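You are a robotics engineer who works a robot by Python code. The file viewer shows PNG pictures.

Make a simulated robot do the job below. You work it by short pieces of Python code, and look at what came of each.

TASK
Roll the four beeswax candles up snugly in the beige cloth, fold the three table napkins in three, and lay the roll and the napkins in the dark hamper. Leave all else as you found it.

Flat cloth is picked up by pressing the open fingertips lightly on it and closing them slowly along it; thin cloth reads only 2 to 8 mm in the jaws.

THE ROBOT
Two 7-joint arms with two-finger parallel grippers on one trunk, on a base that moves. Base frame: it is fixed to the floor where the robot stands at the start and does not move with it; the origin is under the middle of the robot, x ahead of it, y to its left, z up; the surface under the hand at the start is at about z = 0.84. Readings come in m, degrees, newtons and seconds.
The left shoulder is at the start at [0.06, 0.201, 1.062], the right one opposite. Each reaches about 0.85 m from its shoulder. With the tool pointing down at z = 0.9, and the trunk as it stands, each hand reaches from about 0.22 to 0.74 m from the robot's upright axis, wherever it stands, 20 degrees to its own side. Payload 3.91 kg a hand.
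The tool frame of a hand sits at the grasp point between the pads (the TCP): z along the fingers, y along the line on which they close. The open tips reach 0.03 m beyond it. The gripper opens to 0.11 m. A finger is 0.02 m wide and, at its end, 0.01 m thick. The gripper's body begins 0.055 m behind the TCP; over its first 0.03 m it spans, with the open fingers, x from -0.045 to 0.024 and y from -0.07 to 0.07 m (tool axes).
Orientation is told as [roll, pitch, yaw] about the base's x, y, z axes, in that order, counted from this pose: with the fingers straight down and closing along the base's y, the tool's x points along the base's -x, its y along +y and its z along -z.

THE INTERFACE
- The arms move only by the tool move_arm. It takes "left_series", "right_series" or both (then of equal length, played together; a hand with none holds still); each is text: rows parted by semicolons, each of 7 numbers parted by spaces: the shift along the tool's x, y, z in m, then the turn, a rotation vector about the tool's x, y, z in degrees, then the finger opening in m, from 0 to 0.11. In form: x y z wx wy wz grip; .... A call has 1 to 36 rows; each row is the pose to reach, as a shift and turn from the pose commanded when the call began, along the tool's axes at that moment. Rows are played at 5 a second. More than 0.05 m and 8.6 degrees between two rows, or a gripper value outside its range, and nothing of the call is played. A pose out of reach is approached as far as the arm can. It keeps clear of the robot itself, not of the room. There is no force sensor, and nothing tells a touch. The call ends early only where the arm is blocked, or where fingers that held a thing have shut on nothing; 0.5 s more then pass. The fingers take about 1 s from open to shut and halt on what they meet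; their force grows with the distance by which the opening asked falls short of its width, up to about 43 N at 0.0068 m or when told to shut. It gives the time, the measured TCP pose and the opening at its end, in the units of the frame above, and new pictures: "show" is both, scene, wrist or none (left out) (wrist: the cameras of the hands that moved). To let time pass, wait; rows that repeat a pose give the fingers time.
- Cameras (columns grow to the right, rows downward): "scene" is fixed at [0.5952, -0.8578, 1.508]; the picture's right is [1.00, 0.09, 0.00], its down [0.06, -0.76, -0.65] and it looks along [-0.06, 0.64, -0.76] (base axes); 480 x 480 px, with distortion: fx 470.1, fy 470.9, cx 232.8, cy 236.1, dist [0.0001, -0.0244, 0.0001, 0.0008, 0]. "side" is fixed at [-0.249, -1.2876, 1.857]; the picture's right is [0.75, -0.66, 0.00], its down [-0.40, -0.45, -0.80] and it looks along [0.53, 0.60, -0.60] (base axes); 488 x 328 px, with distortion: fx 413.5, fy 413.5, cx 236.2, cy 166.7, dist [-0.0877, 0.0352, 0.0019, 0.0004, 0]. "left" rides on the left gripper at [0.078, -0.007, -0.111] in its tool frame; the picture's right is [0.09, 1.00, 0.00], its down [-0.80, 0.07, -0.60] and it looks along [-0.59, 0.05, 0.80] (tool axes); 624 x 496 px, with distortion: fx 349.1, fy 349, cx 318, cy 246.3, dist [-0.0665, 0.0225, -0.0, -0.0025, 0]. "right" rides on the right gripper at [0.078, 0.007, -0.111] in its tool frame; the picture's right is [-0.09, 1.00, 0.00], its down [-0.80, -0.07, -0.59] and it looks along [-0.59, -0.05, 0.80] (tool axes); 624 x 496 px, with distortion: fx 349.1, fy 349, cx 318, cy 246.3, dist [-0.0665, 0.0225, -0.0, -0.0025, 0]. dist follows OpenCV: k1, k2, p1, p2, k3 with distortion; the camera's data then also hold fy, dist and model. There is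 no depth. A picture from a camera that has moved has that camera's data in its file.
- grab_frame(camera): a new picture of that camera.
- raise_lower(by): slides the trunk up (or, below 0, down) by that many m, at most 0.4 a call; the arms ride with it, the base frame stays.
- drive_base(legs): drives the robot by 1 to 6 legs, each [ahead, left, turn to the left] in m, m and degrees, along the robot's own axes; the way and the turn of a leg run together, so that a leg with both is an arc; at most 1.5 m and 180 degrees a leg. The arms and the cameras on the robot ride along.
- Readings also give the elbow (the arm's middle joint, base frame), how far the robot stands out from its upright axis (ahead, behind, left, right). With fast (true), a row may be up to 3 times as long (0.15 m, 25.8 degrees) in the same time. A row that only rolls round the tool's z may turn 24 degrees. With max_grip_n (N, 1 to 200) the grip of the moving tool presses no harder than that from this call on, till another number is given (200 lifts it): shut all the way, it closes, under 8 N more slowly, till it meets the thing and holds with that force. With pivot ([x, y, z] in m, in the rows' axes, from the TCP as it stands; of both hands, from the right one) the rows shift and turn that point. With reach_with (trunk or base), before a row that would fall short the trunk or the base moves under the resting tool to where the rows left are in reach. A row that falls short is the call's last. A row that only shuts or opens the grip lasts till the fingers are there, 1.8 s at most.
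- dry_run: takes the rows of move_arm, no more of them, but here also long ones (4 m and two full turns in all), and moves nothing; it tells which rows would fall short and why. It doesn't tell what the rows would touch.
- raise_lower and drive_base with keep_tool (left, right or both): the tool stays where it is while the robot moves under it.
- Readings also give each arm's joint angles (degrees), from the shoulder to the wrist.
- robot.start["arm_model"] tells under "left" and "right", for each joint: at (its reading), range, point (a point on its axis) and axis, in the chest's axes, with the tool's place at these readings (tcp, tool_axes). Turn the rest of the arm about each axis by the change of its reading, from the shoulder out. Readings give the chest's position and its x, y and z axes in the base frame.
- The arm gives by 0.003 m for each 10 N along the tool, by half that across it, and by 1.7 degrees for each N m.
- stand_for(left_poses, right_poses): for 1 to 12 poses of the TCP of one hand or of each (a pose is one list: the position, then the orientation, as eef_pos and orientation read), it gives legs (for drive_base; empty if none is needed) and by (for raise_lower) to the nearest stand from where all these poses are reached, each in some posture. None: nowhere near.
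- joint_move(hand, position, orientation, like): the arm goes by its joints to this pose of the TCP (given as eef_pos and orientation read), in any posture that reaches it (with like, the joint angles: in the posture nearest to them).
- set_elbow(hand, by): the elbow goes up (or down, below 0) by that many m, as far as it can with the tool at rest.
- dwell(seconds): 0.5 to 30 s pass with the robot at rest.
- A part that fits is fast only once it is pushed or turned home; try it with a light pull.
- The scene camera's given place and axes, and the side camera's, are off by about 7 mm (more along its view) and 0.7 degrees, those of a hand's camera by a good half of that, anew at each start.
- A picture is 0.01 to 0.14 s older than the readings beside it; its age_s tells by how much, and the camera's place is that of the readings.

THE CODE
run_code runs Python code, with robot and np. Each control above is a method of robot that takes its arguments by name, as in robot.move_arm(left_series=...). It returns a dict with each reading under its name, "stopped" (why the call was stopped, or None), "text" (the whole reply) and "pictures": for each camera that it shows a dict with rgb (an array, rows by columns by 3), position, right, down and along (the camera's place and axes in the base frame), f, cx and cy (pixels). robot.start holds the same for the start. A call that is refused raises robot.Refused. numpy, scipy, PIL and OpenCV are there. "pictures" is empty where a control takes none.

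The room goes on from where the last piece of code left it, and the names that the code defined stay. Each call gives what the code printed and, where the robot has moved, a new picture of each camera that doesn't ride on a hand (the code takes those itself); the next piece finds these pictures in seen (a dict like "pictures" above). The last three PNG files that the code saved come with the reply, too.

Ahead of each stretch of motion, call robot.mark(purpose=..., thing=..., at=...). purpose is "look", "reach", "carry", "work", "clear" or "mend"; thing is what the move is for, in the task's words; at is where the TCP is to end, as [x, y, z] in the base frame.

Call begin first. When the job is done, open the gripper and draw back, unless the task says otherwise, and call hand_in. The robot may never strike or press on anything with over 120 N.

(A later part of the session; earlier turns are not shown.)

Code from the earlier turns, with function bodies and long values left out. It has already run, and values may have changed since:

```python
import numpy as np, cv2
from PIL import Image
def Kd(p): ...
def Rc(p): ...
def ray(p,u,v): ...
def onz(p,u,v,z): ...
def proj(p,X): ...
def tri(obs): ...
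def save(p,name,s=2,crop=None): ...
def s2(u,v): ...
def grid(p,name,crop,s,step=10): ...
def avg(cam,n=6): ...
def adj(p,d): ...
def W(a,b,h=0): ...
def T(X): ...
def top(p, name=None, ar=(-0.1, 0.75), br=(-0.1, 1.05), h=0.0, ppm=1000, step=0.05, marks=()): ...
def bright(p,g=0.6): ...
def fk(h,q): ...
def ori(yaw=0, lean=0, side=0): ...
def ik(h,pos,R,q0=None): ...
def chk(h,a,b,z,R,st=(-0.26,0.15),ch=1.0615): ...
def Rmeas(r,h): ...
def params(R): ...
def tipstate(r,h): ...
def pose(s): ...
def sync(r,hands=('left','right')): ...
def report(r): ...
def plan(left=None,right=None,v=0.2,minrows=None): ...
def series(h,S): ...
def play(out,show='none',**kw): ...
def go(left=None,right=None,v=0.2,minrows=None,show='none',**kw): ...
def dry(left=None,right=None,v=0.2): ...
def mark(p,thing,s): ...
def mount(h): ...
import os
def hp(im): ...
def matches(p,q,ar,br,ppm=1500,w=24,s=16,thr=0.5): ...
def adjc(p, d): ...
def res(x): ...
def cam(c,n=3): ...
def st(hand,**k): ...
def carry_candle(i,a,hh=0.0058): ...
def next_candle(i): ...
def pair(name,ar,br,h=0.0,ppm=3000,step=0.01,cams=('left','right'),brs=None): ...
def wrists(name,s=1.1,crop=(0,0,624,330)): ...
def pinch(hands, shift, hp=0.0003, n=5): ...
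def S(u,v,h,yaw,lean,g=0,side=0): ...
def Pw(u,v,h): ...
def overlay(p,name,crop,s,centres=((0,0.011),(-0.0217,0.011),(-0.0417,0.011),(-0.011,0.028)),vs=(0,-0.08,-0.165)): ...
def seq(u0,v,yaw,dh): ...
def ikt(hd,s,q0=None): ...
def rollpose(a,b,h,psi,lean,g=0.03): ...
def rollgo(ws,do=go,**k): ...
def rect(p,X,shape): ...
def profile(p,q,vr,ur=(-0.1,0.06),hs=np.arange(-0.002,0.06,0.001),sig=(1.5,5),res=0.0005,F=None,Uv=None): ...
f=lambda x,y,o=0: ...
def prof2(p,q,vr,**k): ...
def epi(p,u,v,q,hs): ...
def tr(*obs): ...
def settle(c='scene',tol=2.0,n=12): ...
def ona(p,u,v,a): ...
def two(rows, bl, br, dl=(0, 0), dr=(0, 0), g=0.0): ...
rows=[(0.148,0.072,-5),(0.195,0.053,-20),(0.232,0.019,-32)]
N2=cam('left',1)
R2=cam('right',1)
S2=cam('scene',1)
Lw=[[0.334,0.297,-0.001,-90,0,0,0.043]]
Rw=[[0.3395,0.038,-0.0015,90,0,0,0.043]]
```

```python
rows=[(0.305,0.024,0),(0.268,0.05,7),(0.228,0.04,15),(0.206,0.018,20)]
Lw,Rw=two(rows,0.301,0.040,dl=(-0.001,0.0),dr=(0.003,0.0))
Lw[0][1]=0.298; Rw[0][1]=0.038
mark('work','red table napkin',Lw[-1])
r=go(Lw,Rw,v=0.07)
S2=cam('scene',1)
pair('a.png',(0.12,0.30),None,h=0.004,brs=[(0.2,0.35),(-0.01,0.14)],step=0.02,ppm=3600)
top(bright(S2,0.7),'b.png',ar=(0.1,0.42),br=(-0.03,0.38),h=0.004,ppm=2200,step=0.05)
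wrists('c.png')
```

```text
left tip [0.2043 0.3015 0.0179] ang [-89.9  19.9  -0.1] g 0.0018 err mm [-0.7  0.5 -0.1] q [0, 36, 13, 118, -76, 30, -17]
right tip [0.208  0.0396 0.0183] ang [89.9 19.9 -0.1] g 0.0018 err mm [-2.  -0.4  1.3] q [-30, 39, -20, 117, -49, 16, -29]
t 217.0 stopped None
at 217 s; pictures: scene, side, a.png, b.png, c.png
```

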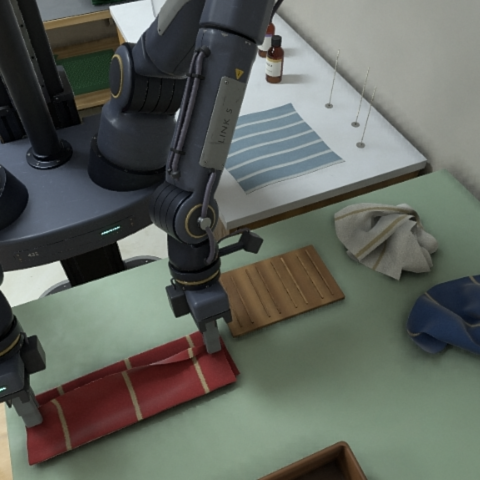

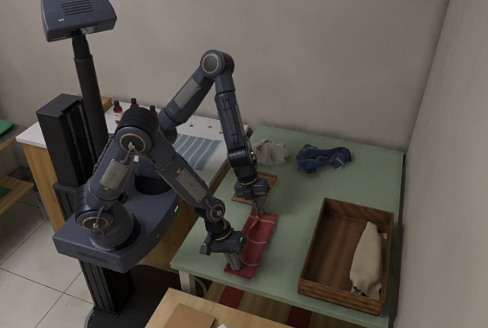

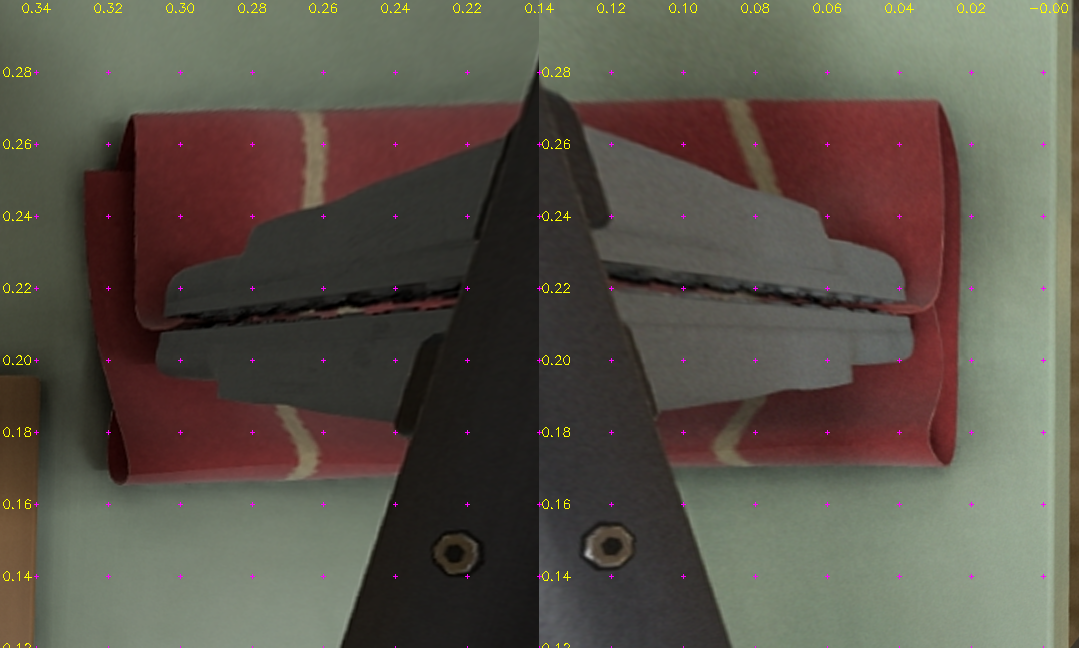

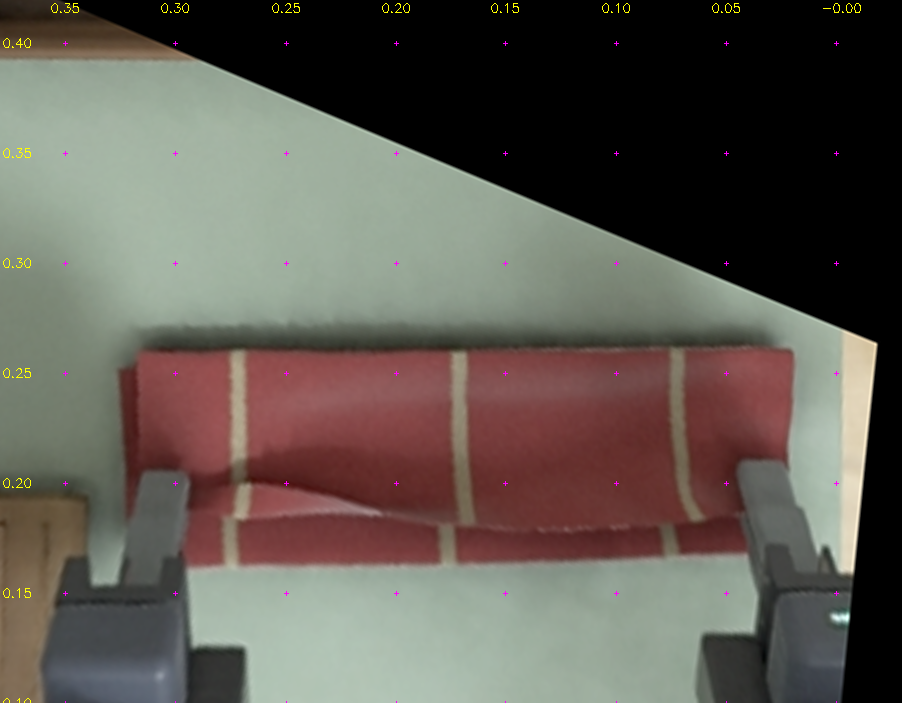

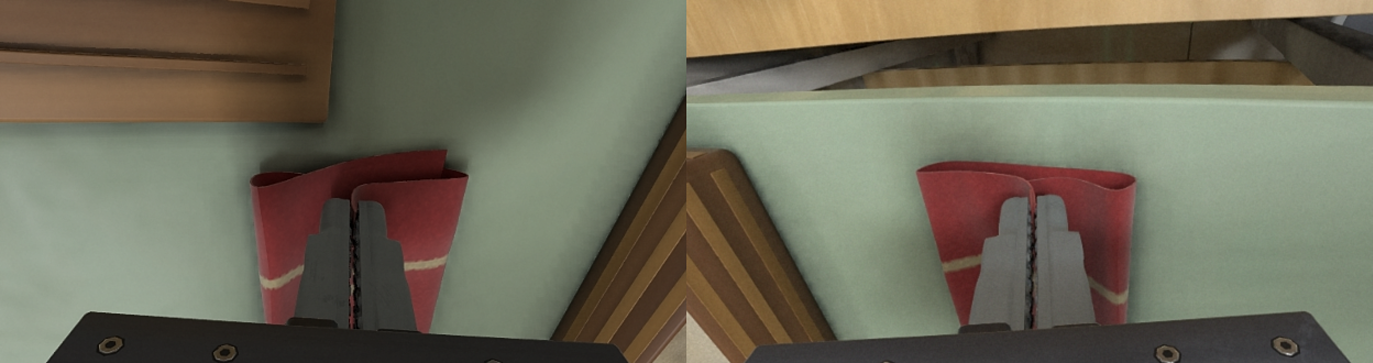

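```python
r=go([st('left',a=0.201,b=0.303,h=0.017,lean=18)],[st('right',a=0.204,b=0.042,h=0.016,lean=18)],v=0.05)
mark('clear','red table napkin',st('left',h=0.02))
r=go([st('left',a=0.194,h=0.021,g=0.03,lean=14)],[st('right',a=0.197,h=0.02,g=0.03,lean=14)],minrows=1) if False else go([st('left',g=0.018)],[st('right',g=0.018)],minrows=1)
S2=cam('scene',1)
top(bright(S2,0.7),'b.png',ar=(0.1,0.32),br=(-0.03,0.38),h=0.004,ppm=2600,step=0.05)
wrists('c.png',s=2,crop=(160,80,480,320))
```

```text
left tip [0.2003 0.3035 0.0173] ang [-89.9  18.1   0. ] g 0.0018 err mm [-0.7  0.5  0.3] q [1, 36, 14, 117, -72, 31, -20]
right tip [0.2026 0.0421 0.0167] ang [89.9 18.2 -0. ] g 0.0018 err mm [-1.4  0.1  0.7] q [-28, 38, -17, 117, -48, 19, -31]
t 217.8 stopped None
left tip [0.2    0.3041 0.0174] ang [-89.9  18.1   0. ] g 0.0179 err mm [-1.   1.1  0.4] q [2, 36, 14, 117, -72, 31, -21]
right tip [0.2021 0.0416 0.0163] ang [89.9 18.1 -0. ] g 0.0177 err mm [-1.9 -0.4  0.3] q [-28, 38, -17, 117, -48, 19, -31]
t 218.7 stopped None
at 219 s; pictures: scene, side, b.png, c.png
```

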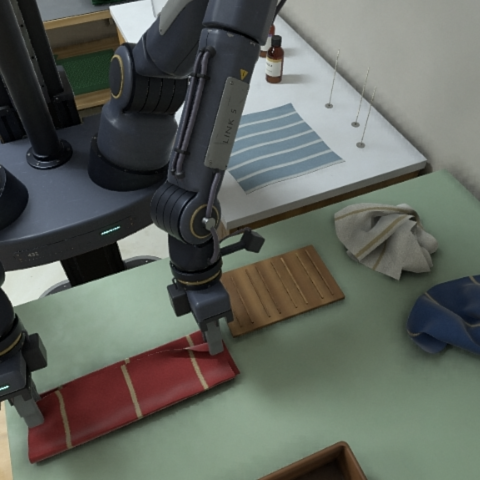

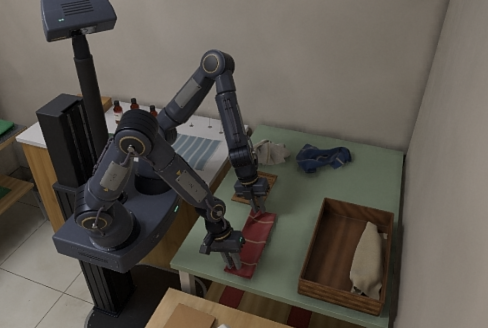

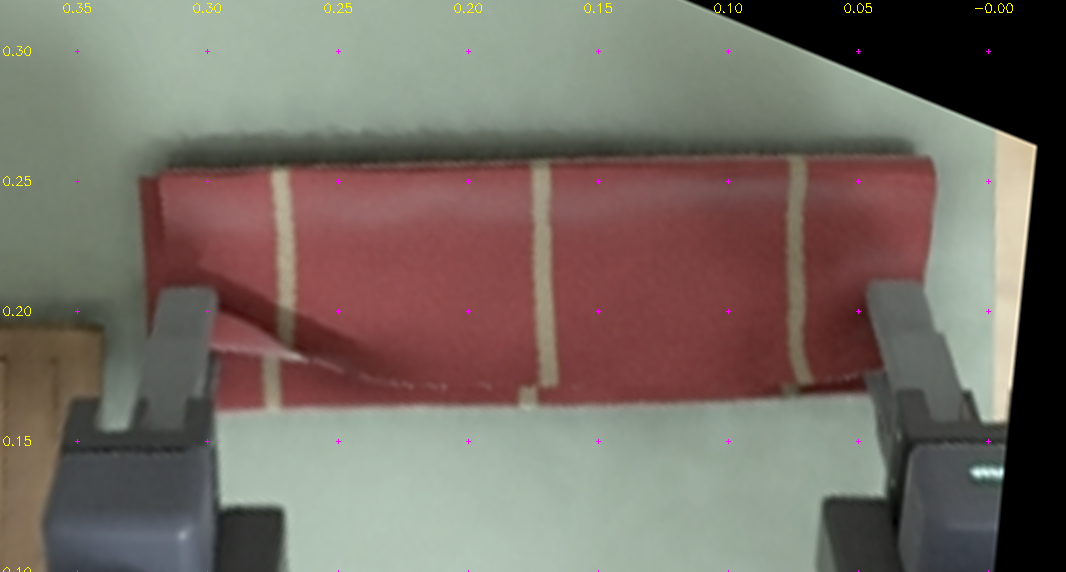

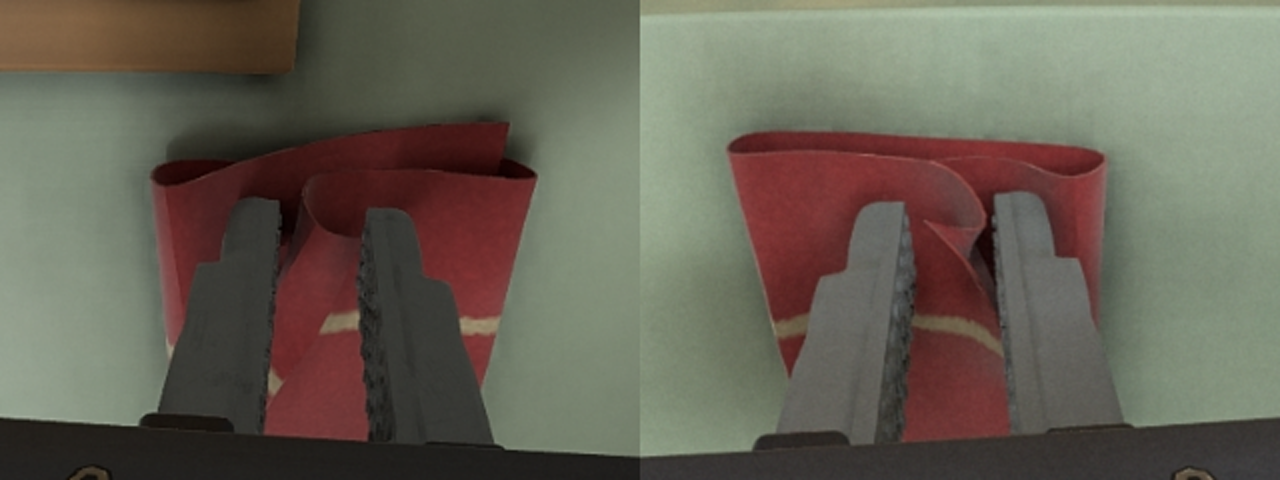

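```python
Lw=[[0.183,0.302,0.016,-90,9,0,0.034],[0.158,0.301,0.013,-90,0,0,0.04]]
Rw=[[0.187,0.042,0.015,90,9,0,0.034],[0.163,0.042,0.012,90,0,0,0.04]]
mark('work','red table napkin',Lw[-1])
r=go(Lw,Rw,v=0.04)
S2=cam('scene',1)
top(bright(S2,0.7),'b.png',ar=(0.1,0.32),br=(-0.03,0.38),h=0.006,ppm=2600,step=0.05)
wrists('c.png',s=2,crop=(160,80,480,320))
pair('a.png',(0.12,0.30),None,h=0.005,brs=[(0.2,0.35),(-0.01,0.14)],step=0.02,ppm=3600)
```

```text
left tip [0.1566 0.3017 0.0127] ang [-89.8   0.1   0. ] g 0.0398 err mm [-1.4  0.7 -0.3] q [8, 40, 23, 111, -49, 48, -42]
right tip [0.1609 0.0416 0.0125] ang [90.   0.1 -0. ] g 0.0396 err mm [-2.1 -0.4  0.5] q [-14, 39, 0, 111, -31, 40, -49]
t 220.3 stopped None
at 220 s; pictures: scene, side, b.png, c.png, a.png
```

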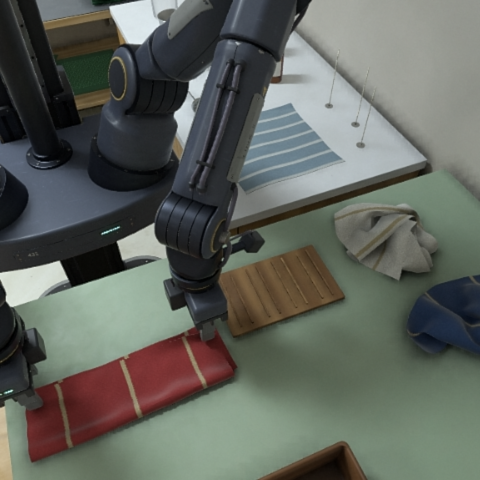

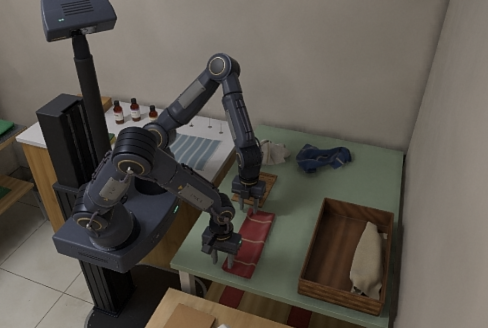

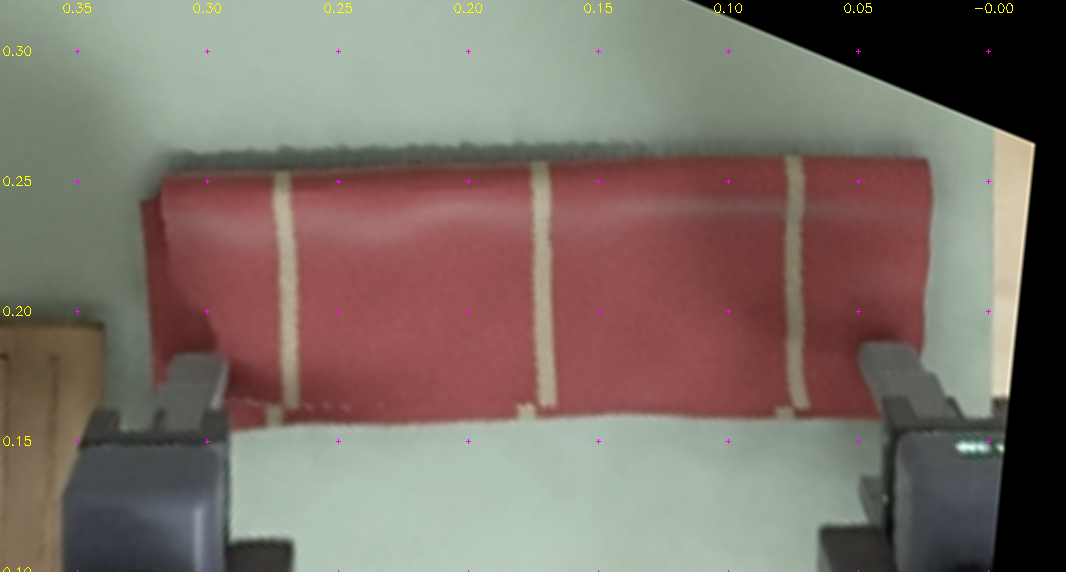

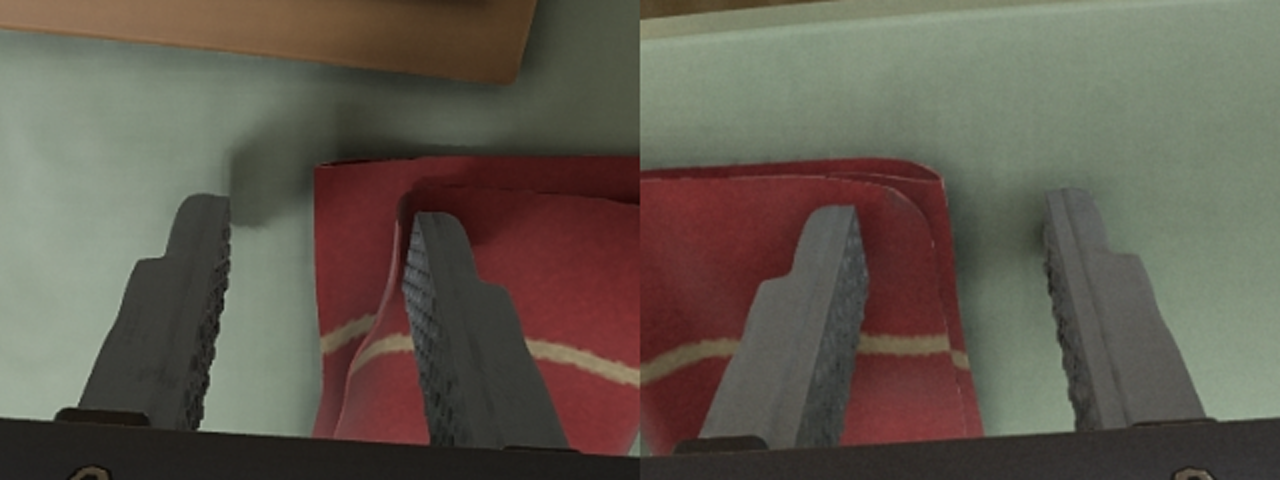

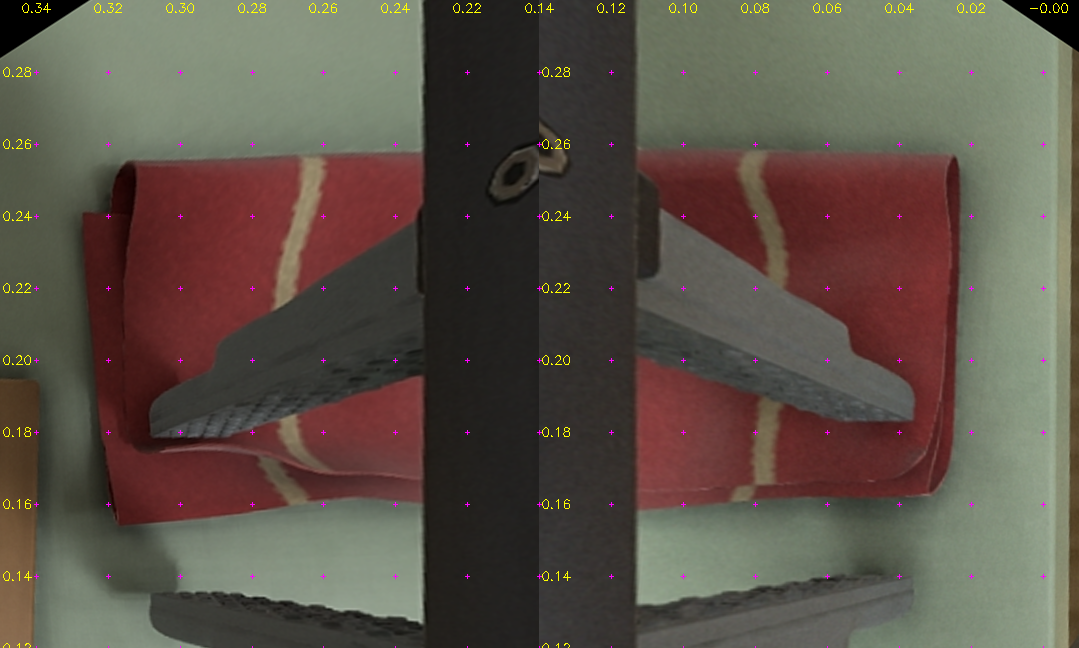

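```python
Lw=[[0.160,0.302,0.026,-90,0,0,0.042],[0.174,0.302,0.02,-90,0,0,0.042]]
Rw=[[0.166,0.041,0.025,90,0,0,0.042],[0.181,0.041,0.019,90,0,0,0.042]]
mark('reach','red table napkin',[0.174,0.302,0.001,-90,0,0,0])
r=go(Lw,Rw,v=0.05)
S2=cam('scene',1)
top(bright(S2,0.7),'b.png',ar=(0.1,0.32),br=(-0.03,0.38),h=0.006,ppm=2600,step=0.05)
wrists('c.png',s=2,crop=(160,80,480,320))
pair('a.png',(0.12,0.30),None,h=0.005,brs=[(0.2,0.35),(-0.01,0.14)],step=0.02,ppm=3600)
```

```text
left tip [0.1728 0.3028 0.0198] ang [-89.9   0.1   0. ] g 0.0398 err mm [-1.2  0.8 -0.2] q [8, 40, 24, 108, -48, 50, -44]
right tip [0.1787 0.0404 0.0196] ang [90. -0. -0.] g 0.0426 err mm [-2.3 -0.6  0.6] q [-13, 39, 0, 107, -30, 43, -51]
t 221.4 stopped None
at 221 s; pictures: scene, side, b.png, c.png, a.png
```

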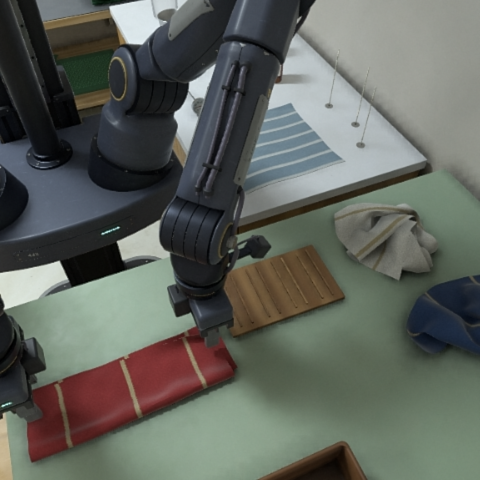

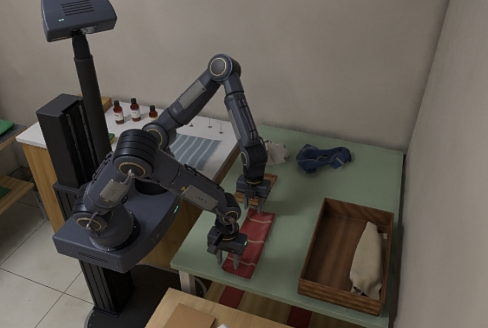

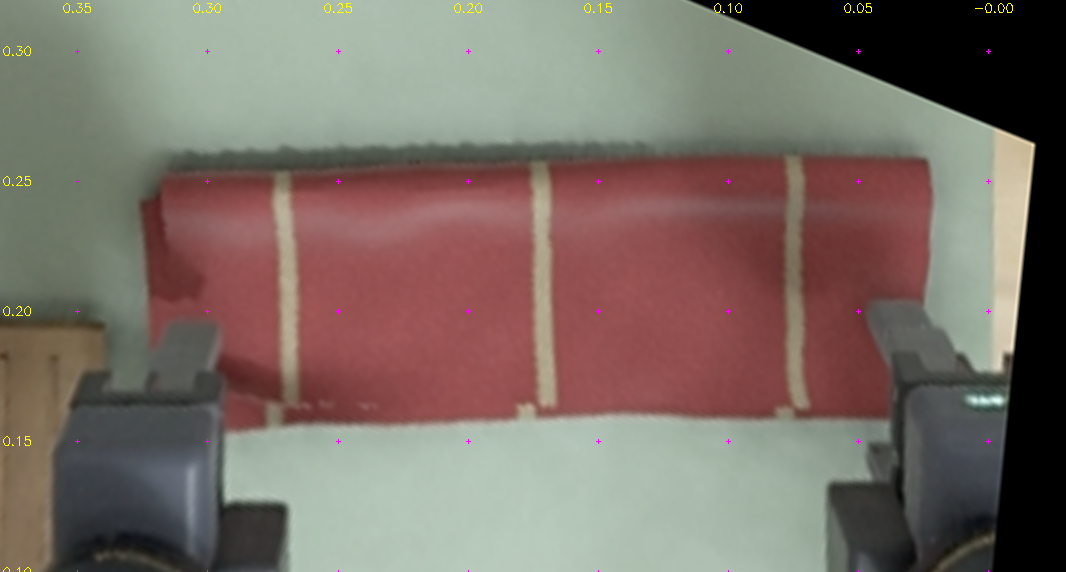

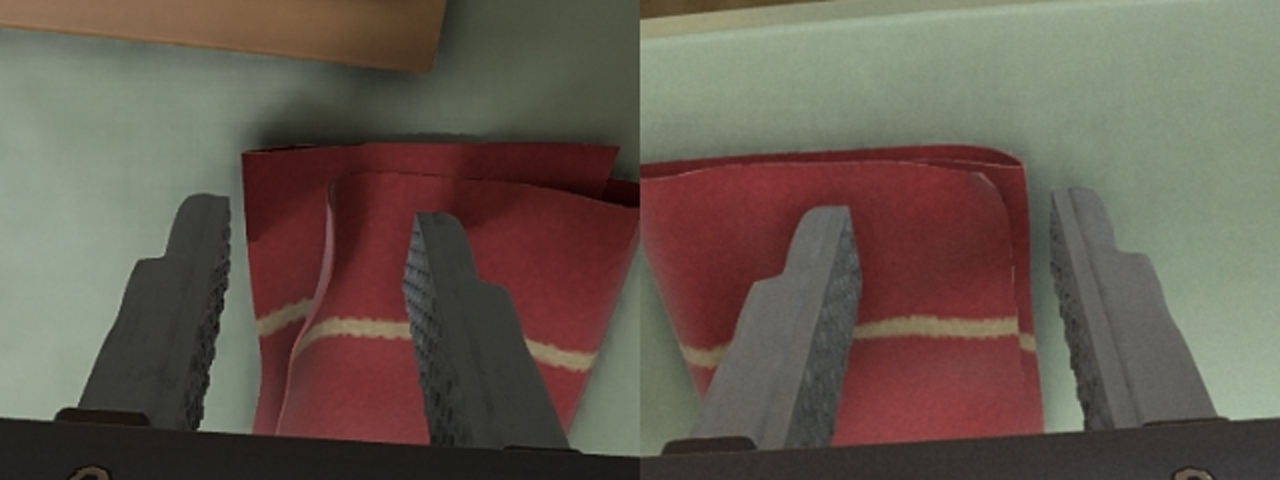

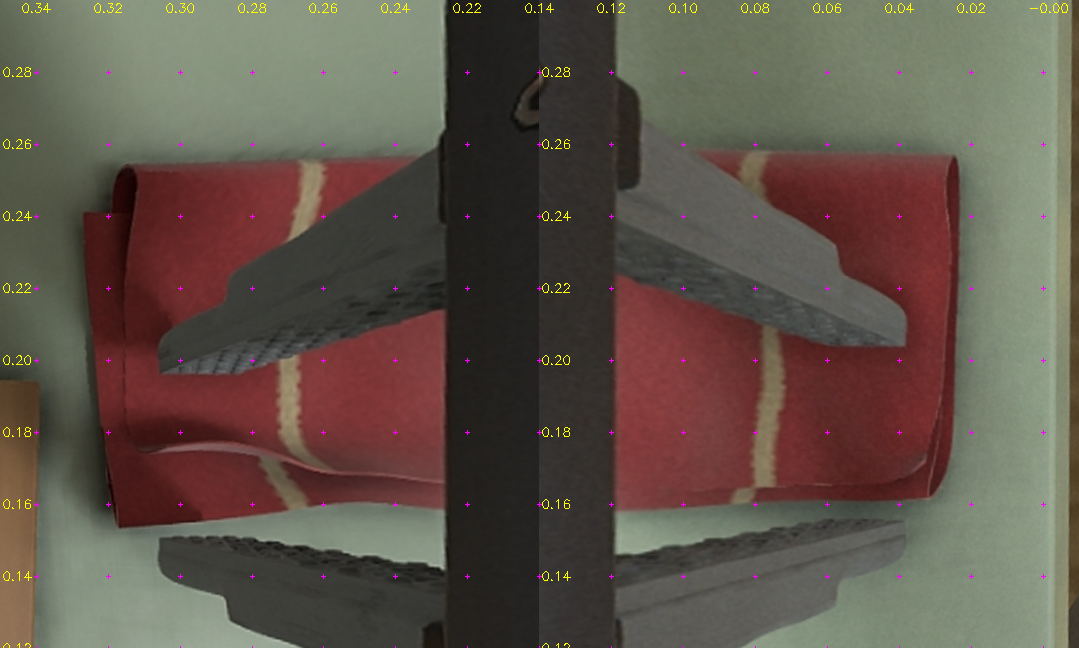

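```python
r=go([[0.1745,0.302,0.0005,-90,3,0,0.042]],[[0.1825,0.041,0.0,90,3,0,0.042]],v=0.05)
wrists('a.png',s=2,crop=(160,80,480,320))
mark('work','red table napkin',[0.193,0.302,0.0005,-90,3,0,0])
r=pinch(['left','right'],(0.0185,0),hp=None,n=8)
wrists('c.png',s=2,crop=(160,80,480,320))
S2=cam('scene',1)
top(bright(S2,0.7),'b.png',ar=(0.1,0.32),br=(-0.03,0.38),h=0.006,ppm=2600,step=0.05)
```

```text
left tip [0.1735 0.3025 0.0031] ang [-89.9   3.1   0. ] g 0.0398 err mm [-1.   0.5  2.6] q [7, 41, 21, 110, -53, 44, -40]
right tip [0.1799 0.041  0.0025] ang [90.   3.2 -0. ] g 0.0426 err mm [-2.6 -0.   2.5] q [-14, 41, -2, 109, -34, 36, -48]
t 222.2 stopped None
left tip [0.1923 0.3015 0.0028] ang [-90.2   3.2  -0.2] g 0.0032 err mm [-0.7 -0.5  2.3] q [7, 43, 21, 106, -52, 46, -42]
right tip [0.1989 0.042  0.0029] ang [90.1  3.2  0. ] g 0.0025 err mm [-2.1  1.   2.9] q [-13, 42, -1, 105, -33, 38, -50]
t 224.5 stopped None
at 224 s; pictures: scene, side, a.png, c.png, b.png
```

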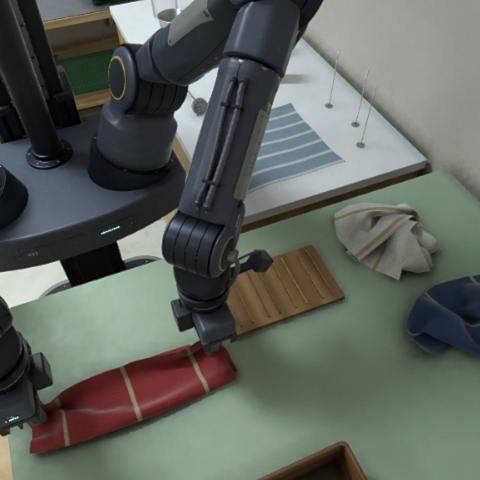

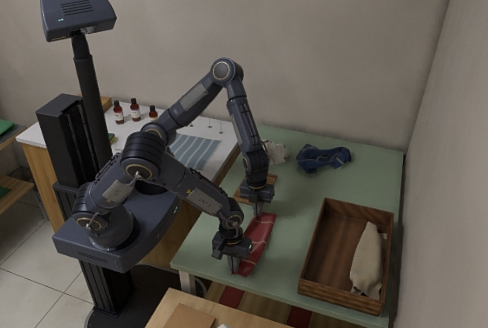

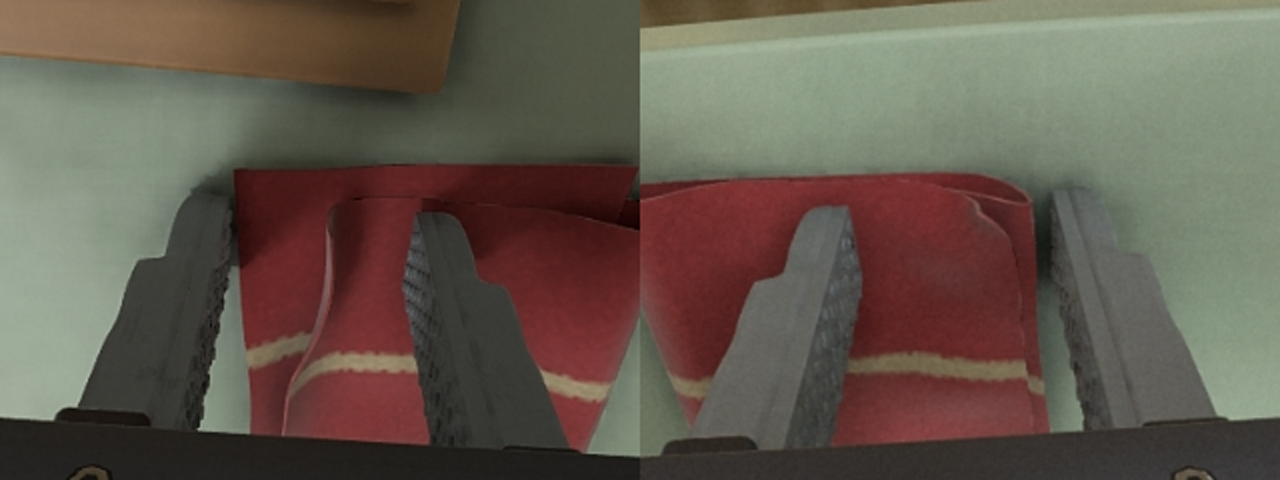

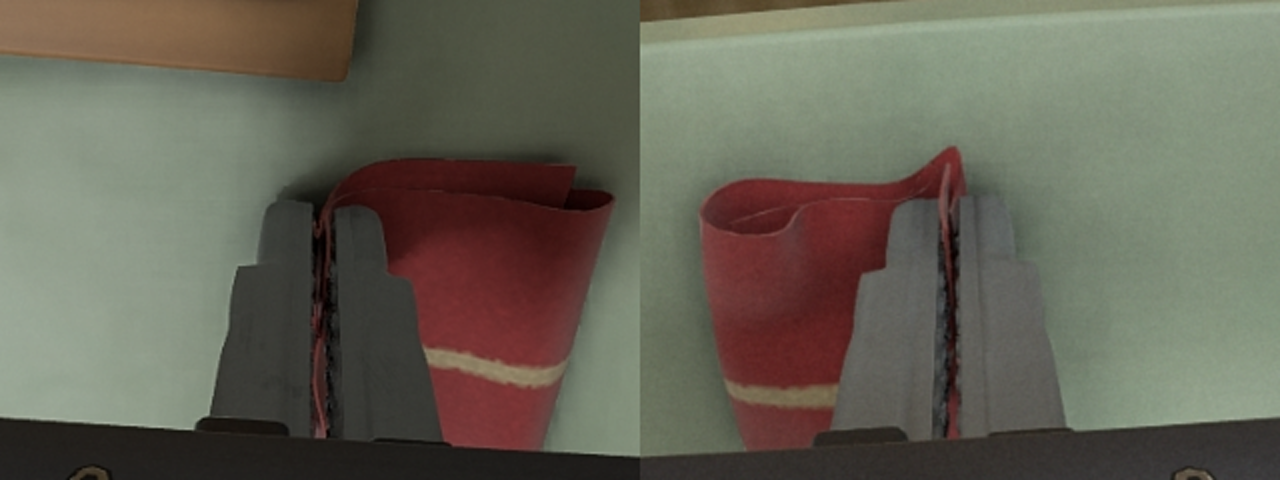

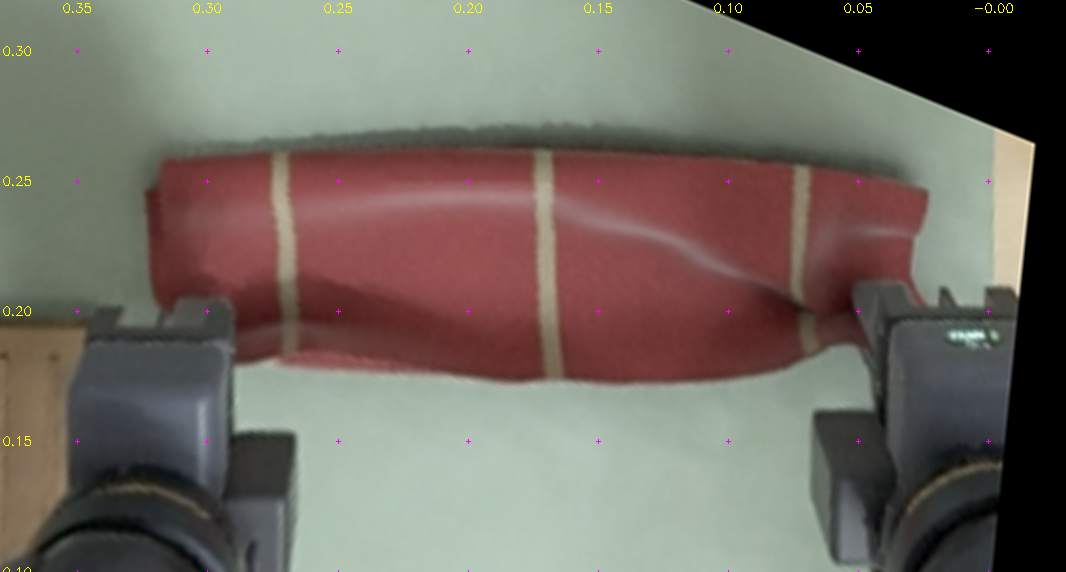

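```python
Lw=[[0.205,0.303,0.04,-90,5,0,0],[0.25,0.313,0.115,-90,10,0,0],[0.34,0.33,0.16,-90,18,0,0]]
Rw=[[0.213,0.041,0.039,90,5,0,0],[0.257,0.05,0.114,90,10,0,0],[0.347,0.067,0.157,90,18,0,0]]
mark('carry','red table napkin',[0.476,0.343,0.018,-90,19,0,0])
r=go(Lw,Rw,v=[0.07,0.12,0.14])
wrists('c.png',s=2,crop=(160,60,480,320))
D2=cam('side',2); grid(bright(D2,0.7),'a.png',(240,150,360,290),7,10)
```

```text
left tip [0.3395 0.3309 0.1597] ang [-90.2  17.7  -0.1] g 0.003 err mm [-0.5  0.9 -0.3] q [7, 39, 28, 79, -47, 60, -59]
right tip [0.3449 0.0677 0.1575] ang [90.2 17.8  0.2] g 0.0023 err mm [-2.1  0.7  0.5] q [-17, 40, 2, 77, -32, 55, -57]
t 227.1 stopped None
at 228 s; pictures: scene, side, c.png, a.png
```

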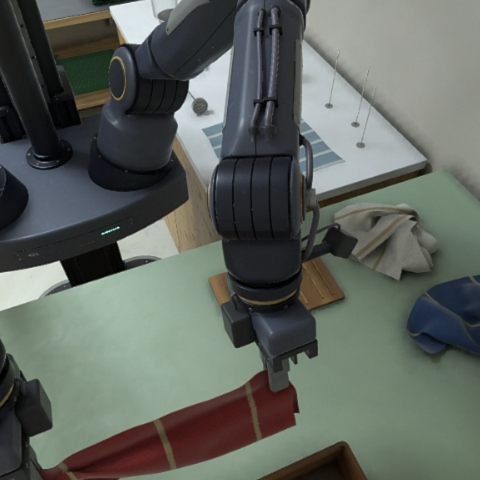

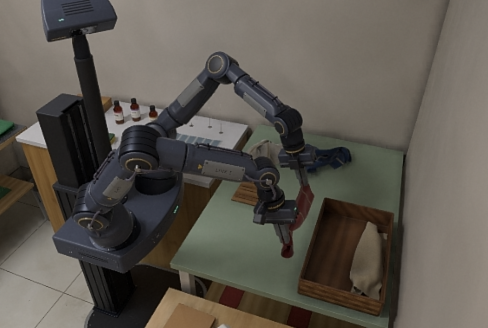

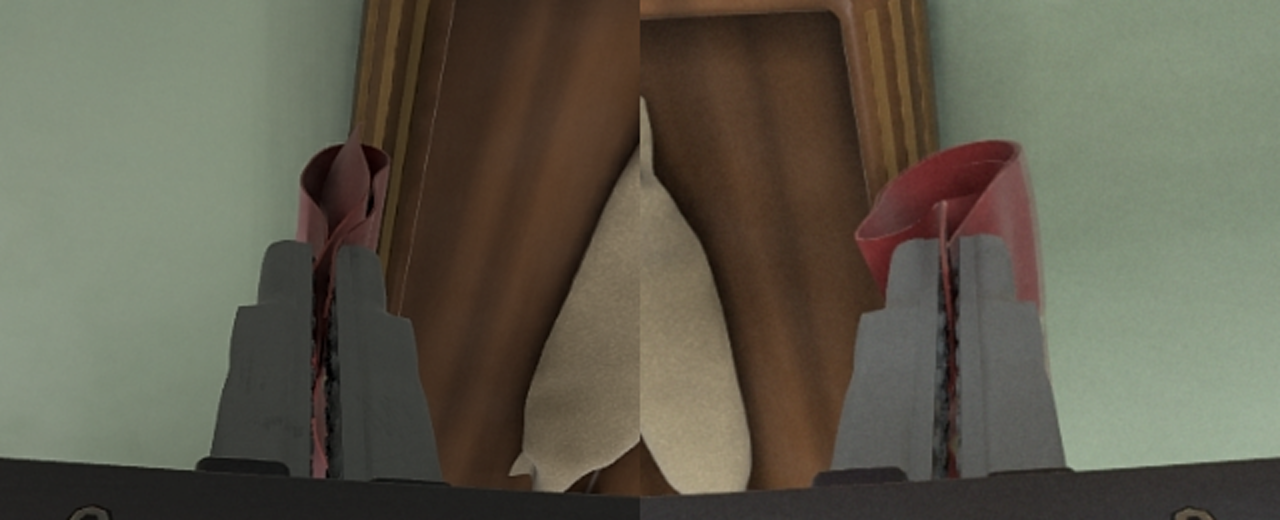

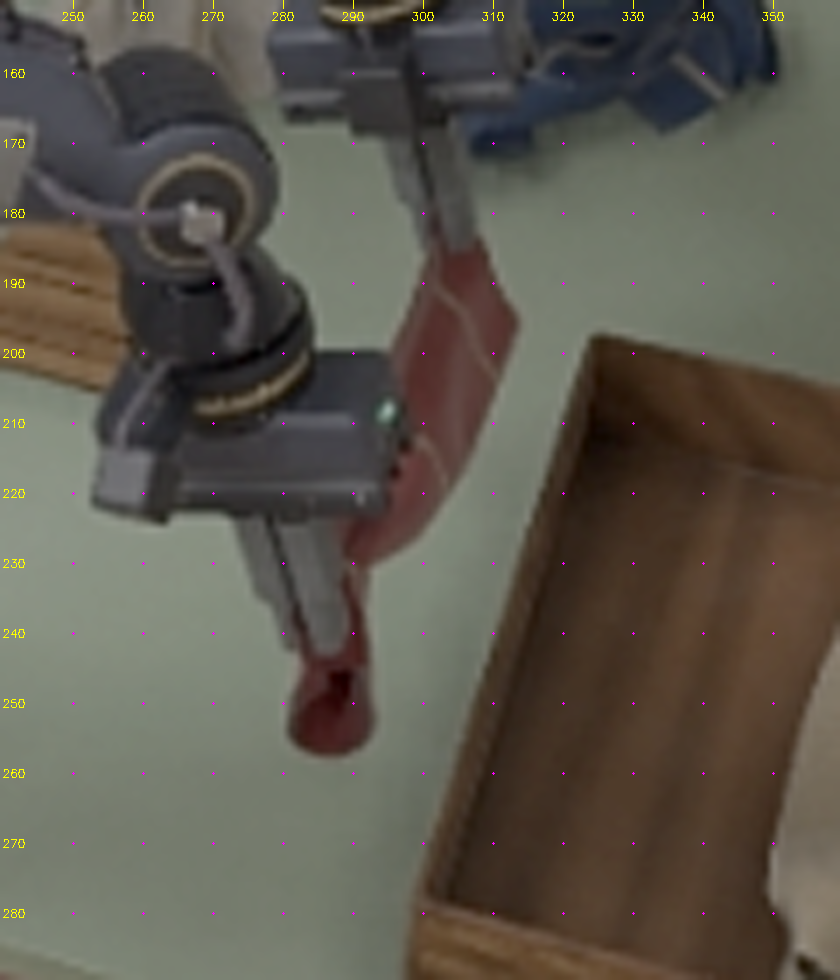

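```python
rows=[(0.45,0.155,23),(0.512,0.11,27),(0.516,0.062,27),(0.495,0.036,24),(0.469,0.019,19)]
Lw,Rw=two(rows,0.343,0.08,dl=(0,0.0),dr=(0.006,0.0))
Lw[0][1]=0.339; Rw[0][1]=0.076
dry(Lw,Rw)
r=go(Lw,Rw,v=[0.15,0.12,0.08,0.05,0.05])
wrists('c.png',s=1.7,crop=(120,40,520,320))
D2=cam('side',2); grid(bright(D2,0.6),'a.png',(290,170,410,310),7,10)
```

```text
8 rows: every row is in reach
left tip [0.4685 0.3436 0.0191] ang [-90.1  19.2  -0.2] g 0.003 err mm [-0.5  0.6  0.1] q [6, 69, 24, 46, -51, 56, -70]
right tip [0.4741 0.0807 0.0193] ang [90.2 19.1  0.1] g 0.0023 err mm [-1.9  0.7  1.3] q [-10, 72, 2, 41, -32, 54, -66]
t 232.3 stopped None
at 232 s; pictures: scene, side, c.png, a.png
```

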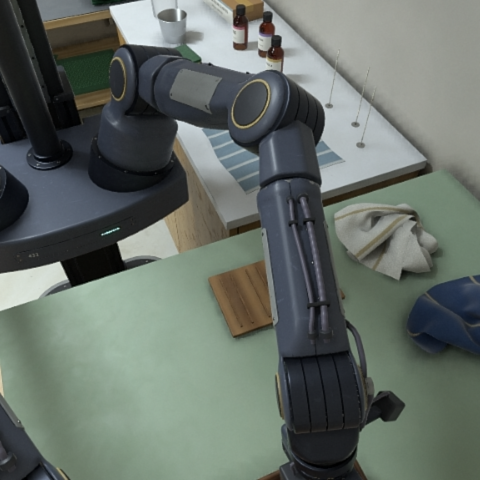

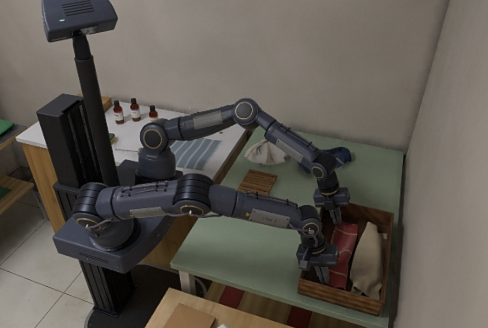

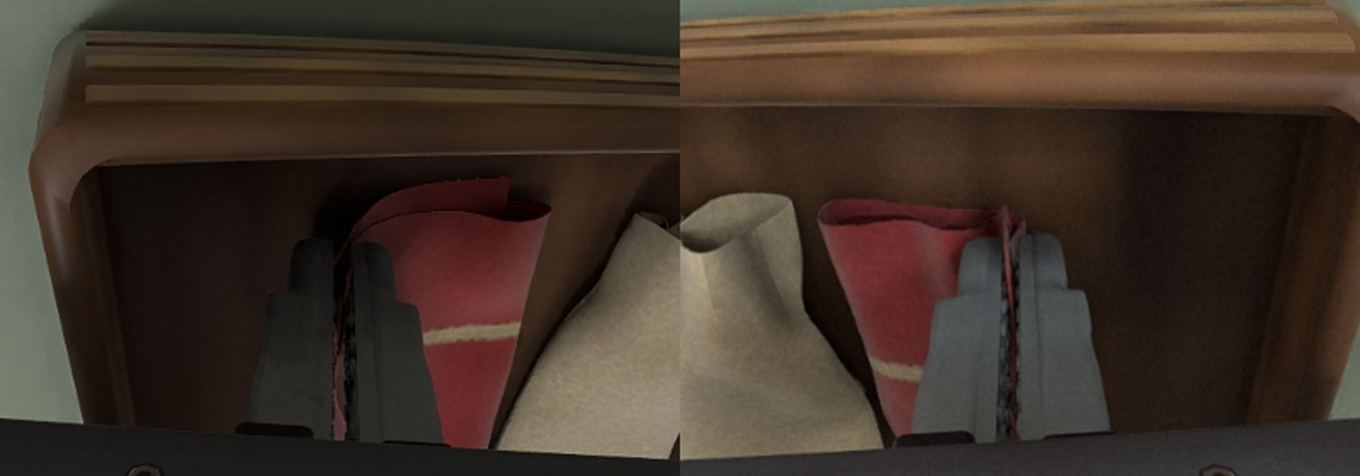

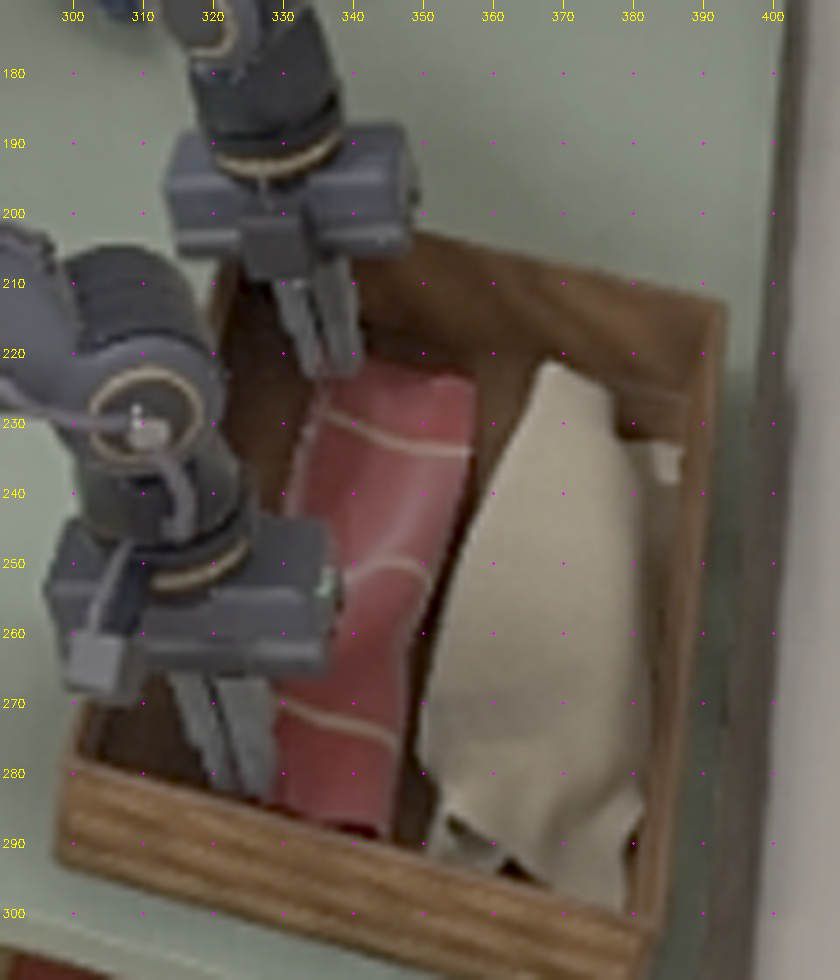

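```python
def pairb(name,ar,brs,h,step=0.02,ppm=3000,g=0.65):
    ims=[]
    for c,br in zip(('left','right'),brs):
        top(bright(cam(c,2),g),'t.png',ar,br,h,ppm,step); ims.append(np.array(Image.open('t.png')))
    os.remove('t.png'); Image.fromarray(np.hstack(ims)).save(name)
pairb('a.png',(0.39,0.60),[(0.21,0.40),(0.02,0.21)],0.012)
top(bright(cam('side',4),0.6),'b.png',ar=(0.38,0.66),br=(0.0,0.42),h=0.014,ppm=2400,step=0.02)
```

```text
at 232 s; pictures: a.png, b.png
```

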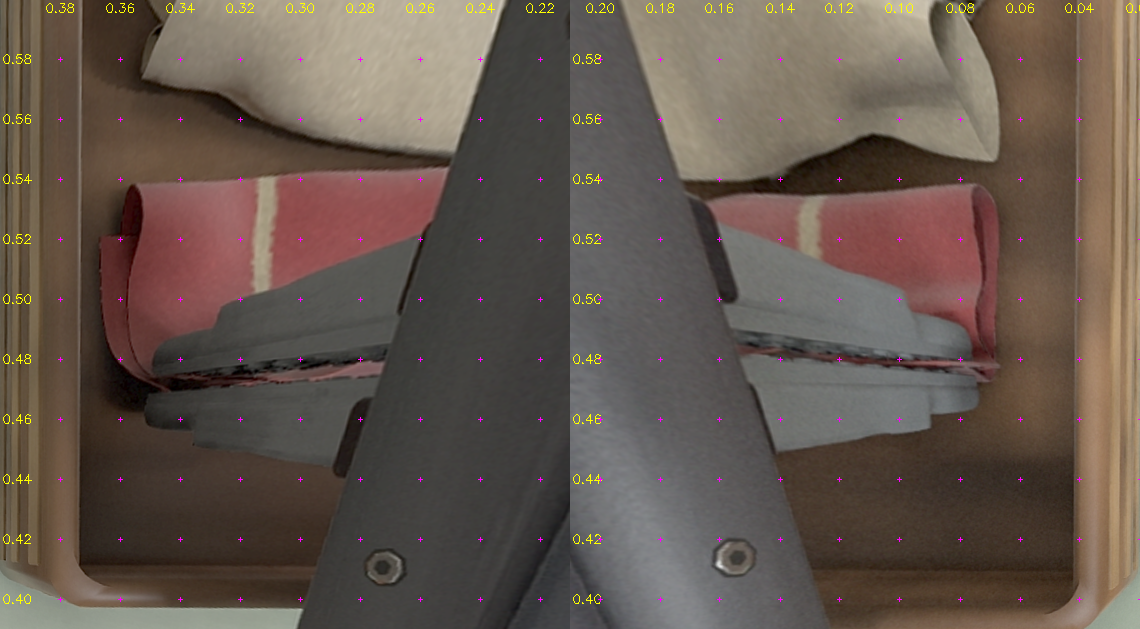

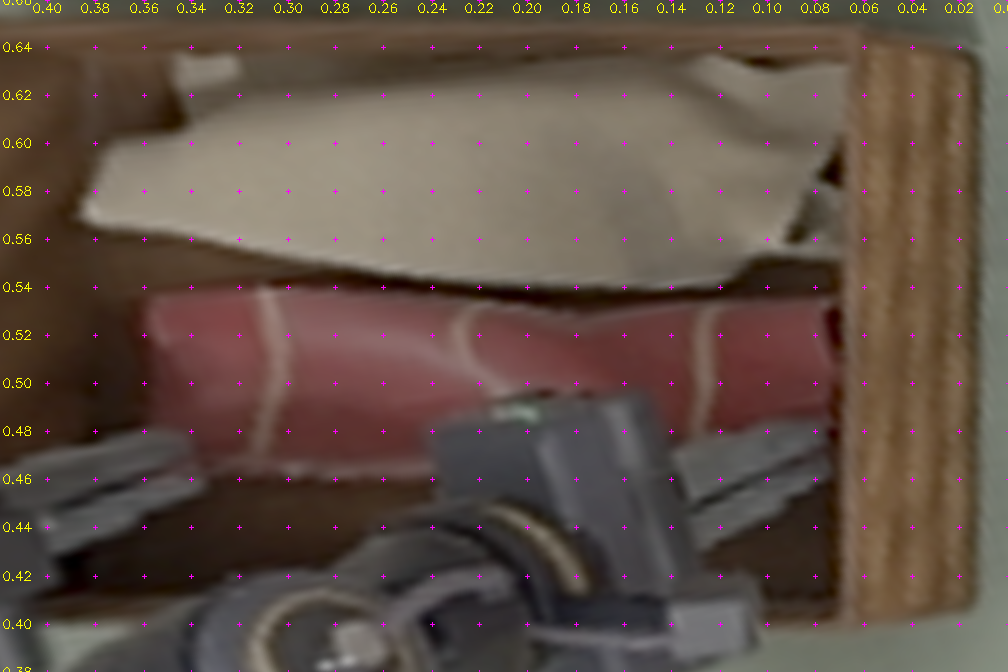

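```python
mark('clear','red table napkin',st('left',h=0.025))
r=go([st('left',g=0.026)],[st('right',g=0.026)],minrows=1)
def wb(name,s=1.7,crop=(120,40,520,320),g=0.7):
    a=np.hstack([bright(cam(c,2),g)['rgb'][crop[1]:crop[3],crop[0]:crop[2]] for c in ('left','right')])
    Image.fromarray(cv2.resize(a,None,fx=s,fy=s,interpolation=cv2.INTER_CUBIC)).save(name)
wb('c.png',s=2.4,crop=(190,100,470,310))
D2=cam('side',2); grid(bright(D2,0.6),'a.png',(290,190,410,310),7,10)
```

```text
left tip [0.4684 0.3434 0.0191] ang [-90.1  19.1  -0.2] g 0.026 err mm [-0.6  0.4  0.1] q [6, 69, 24, 46, -51, 56, -70]
right tip [0.474  0.0803 0.0182] ang [90.2 19.  -0. ] g 0.0265 err mm [-2.   0.3  0.2] q [-10, 72, 2, 41, -32, 54, -66]
t 233.3 stopped None
at 233 s; pictures: scene, side, c.png, a.png
```

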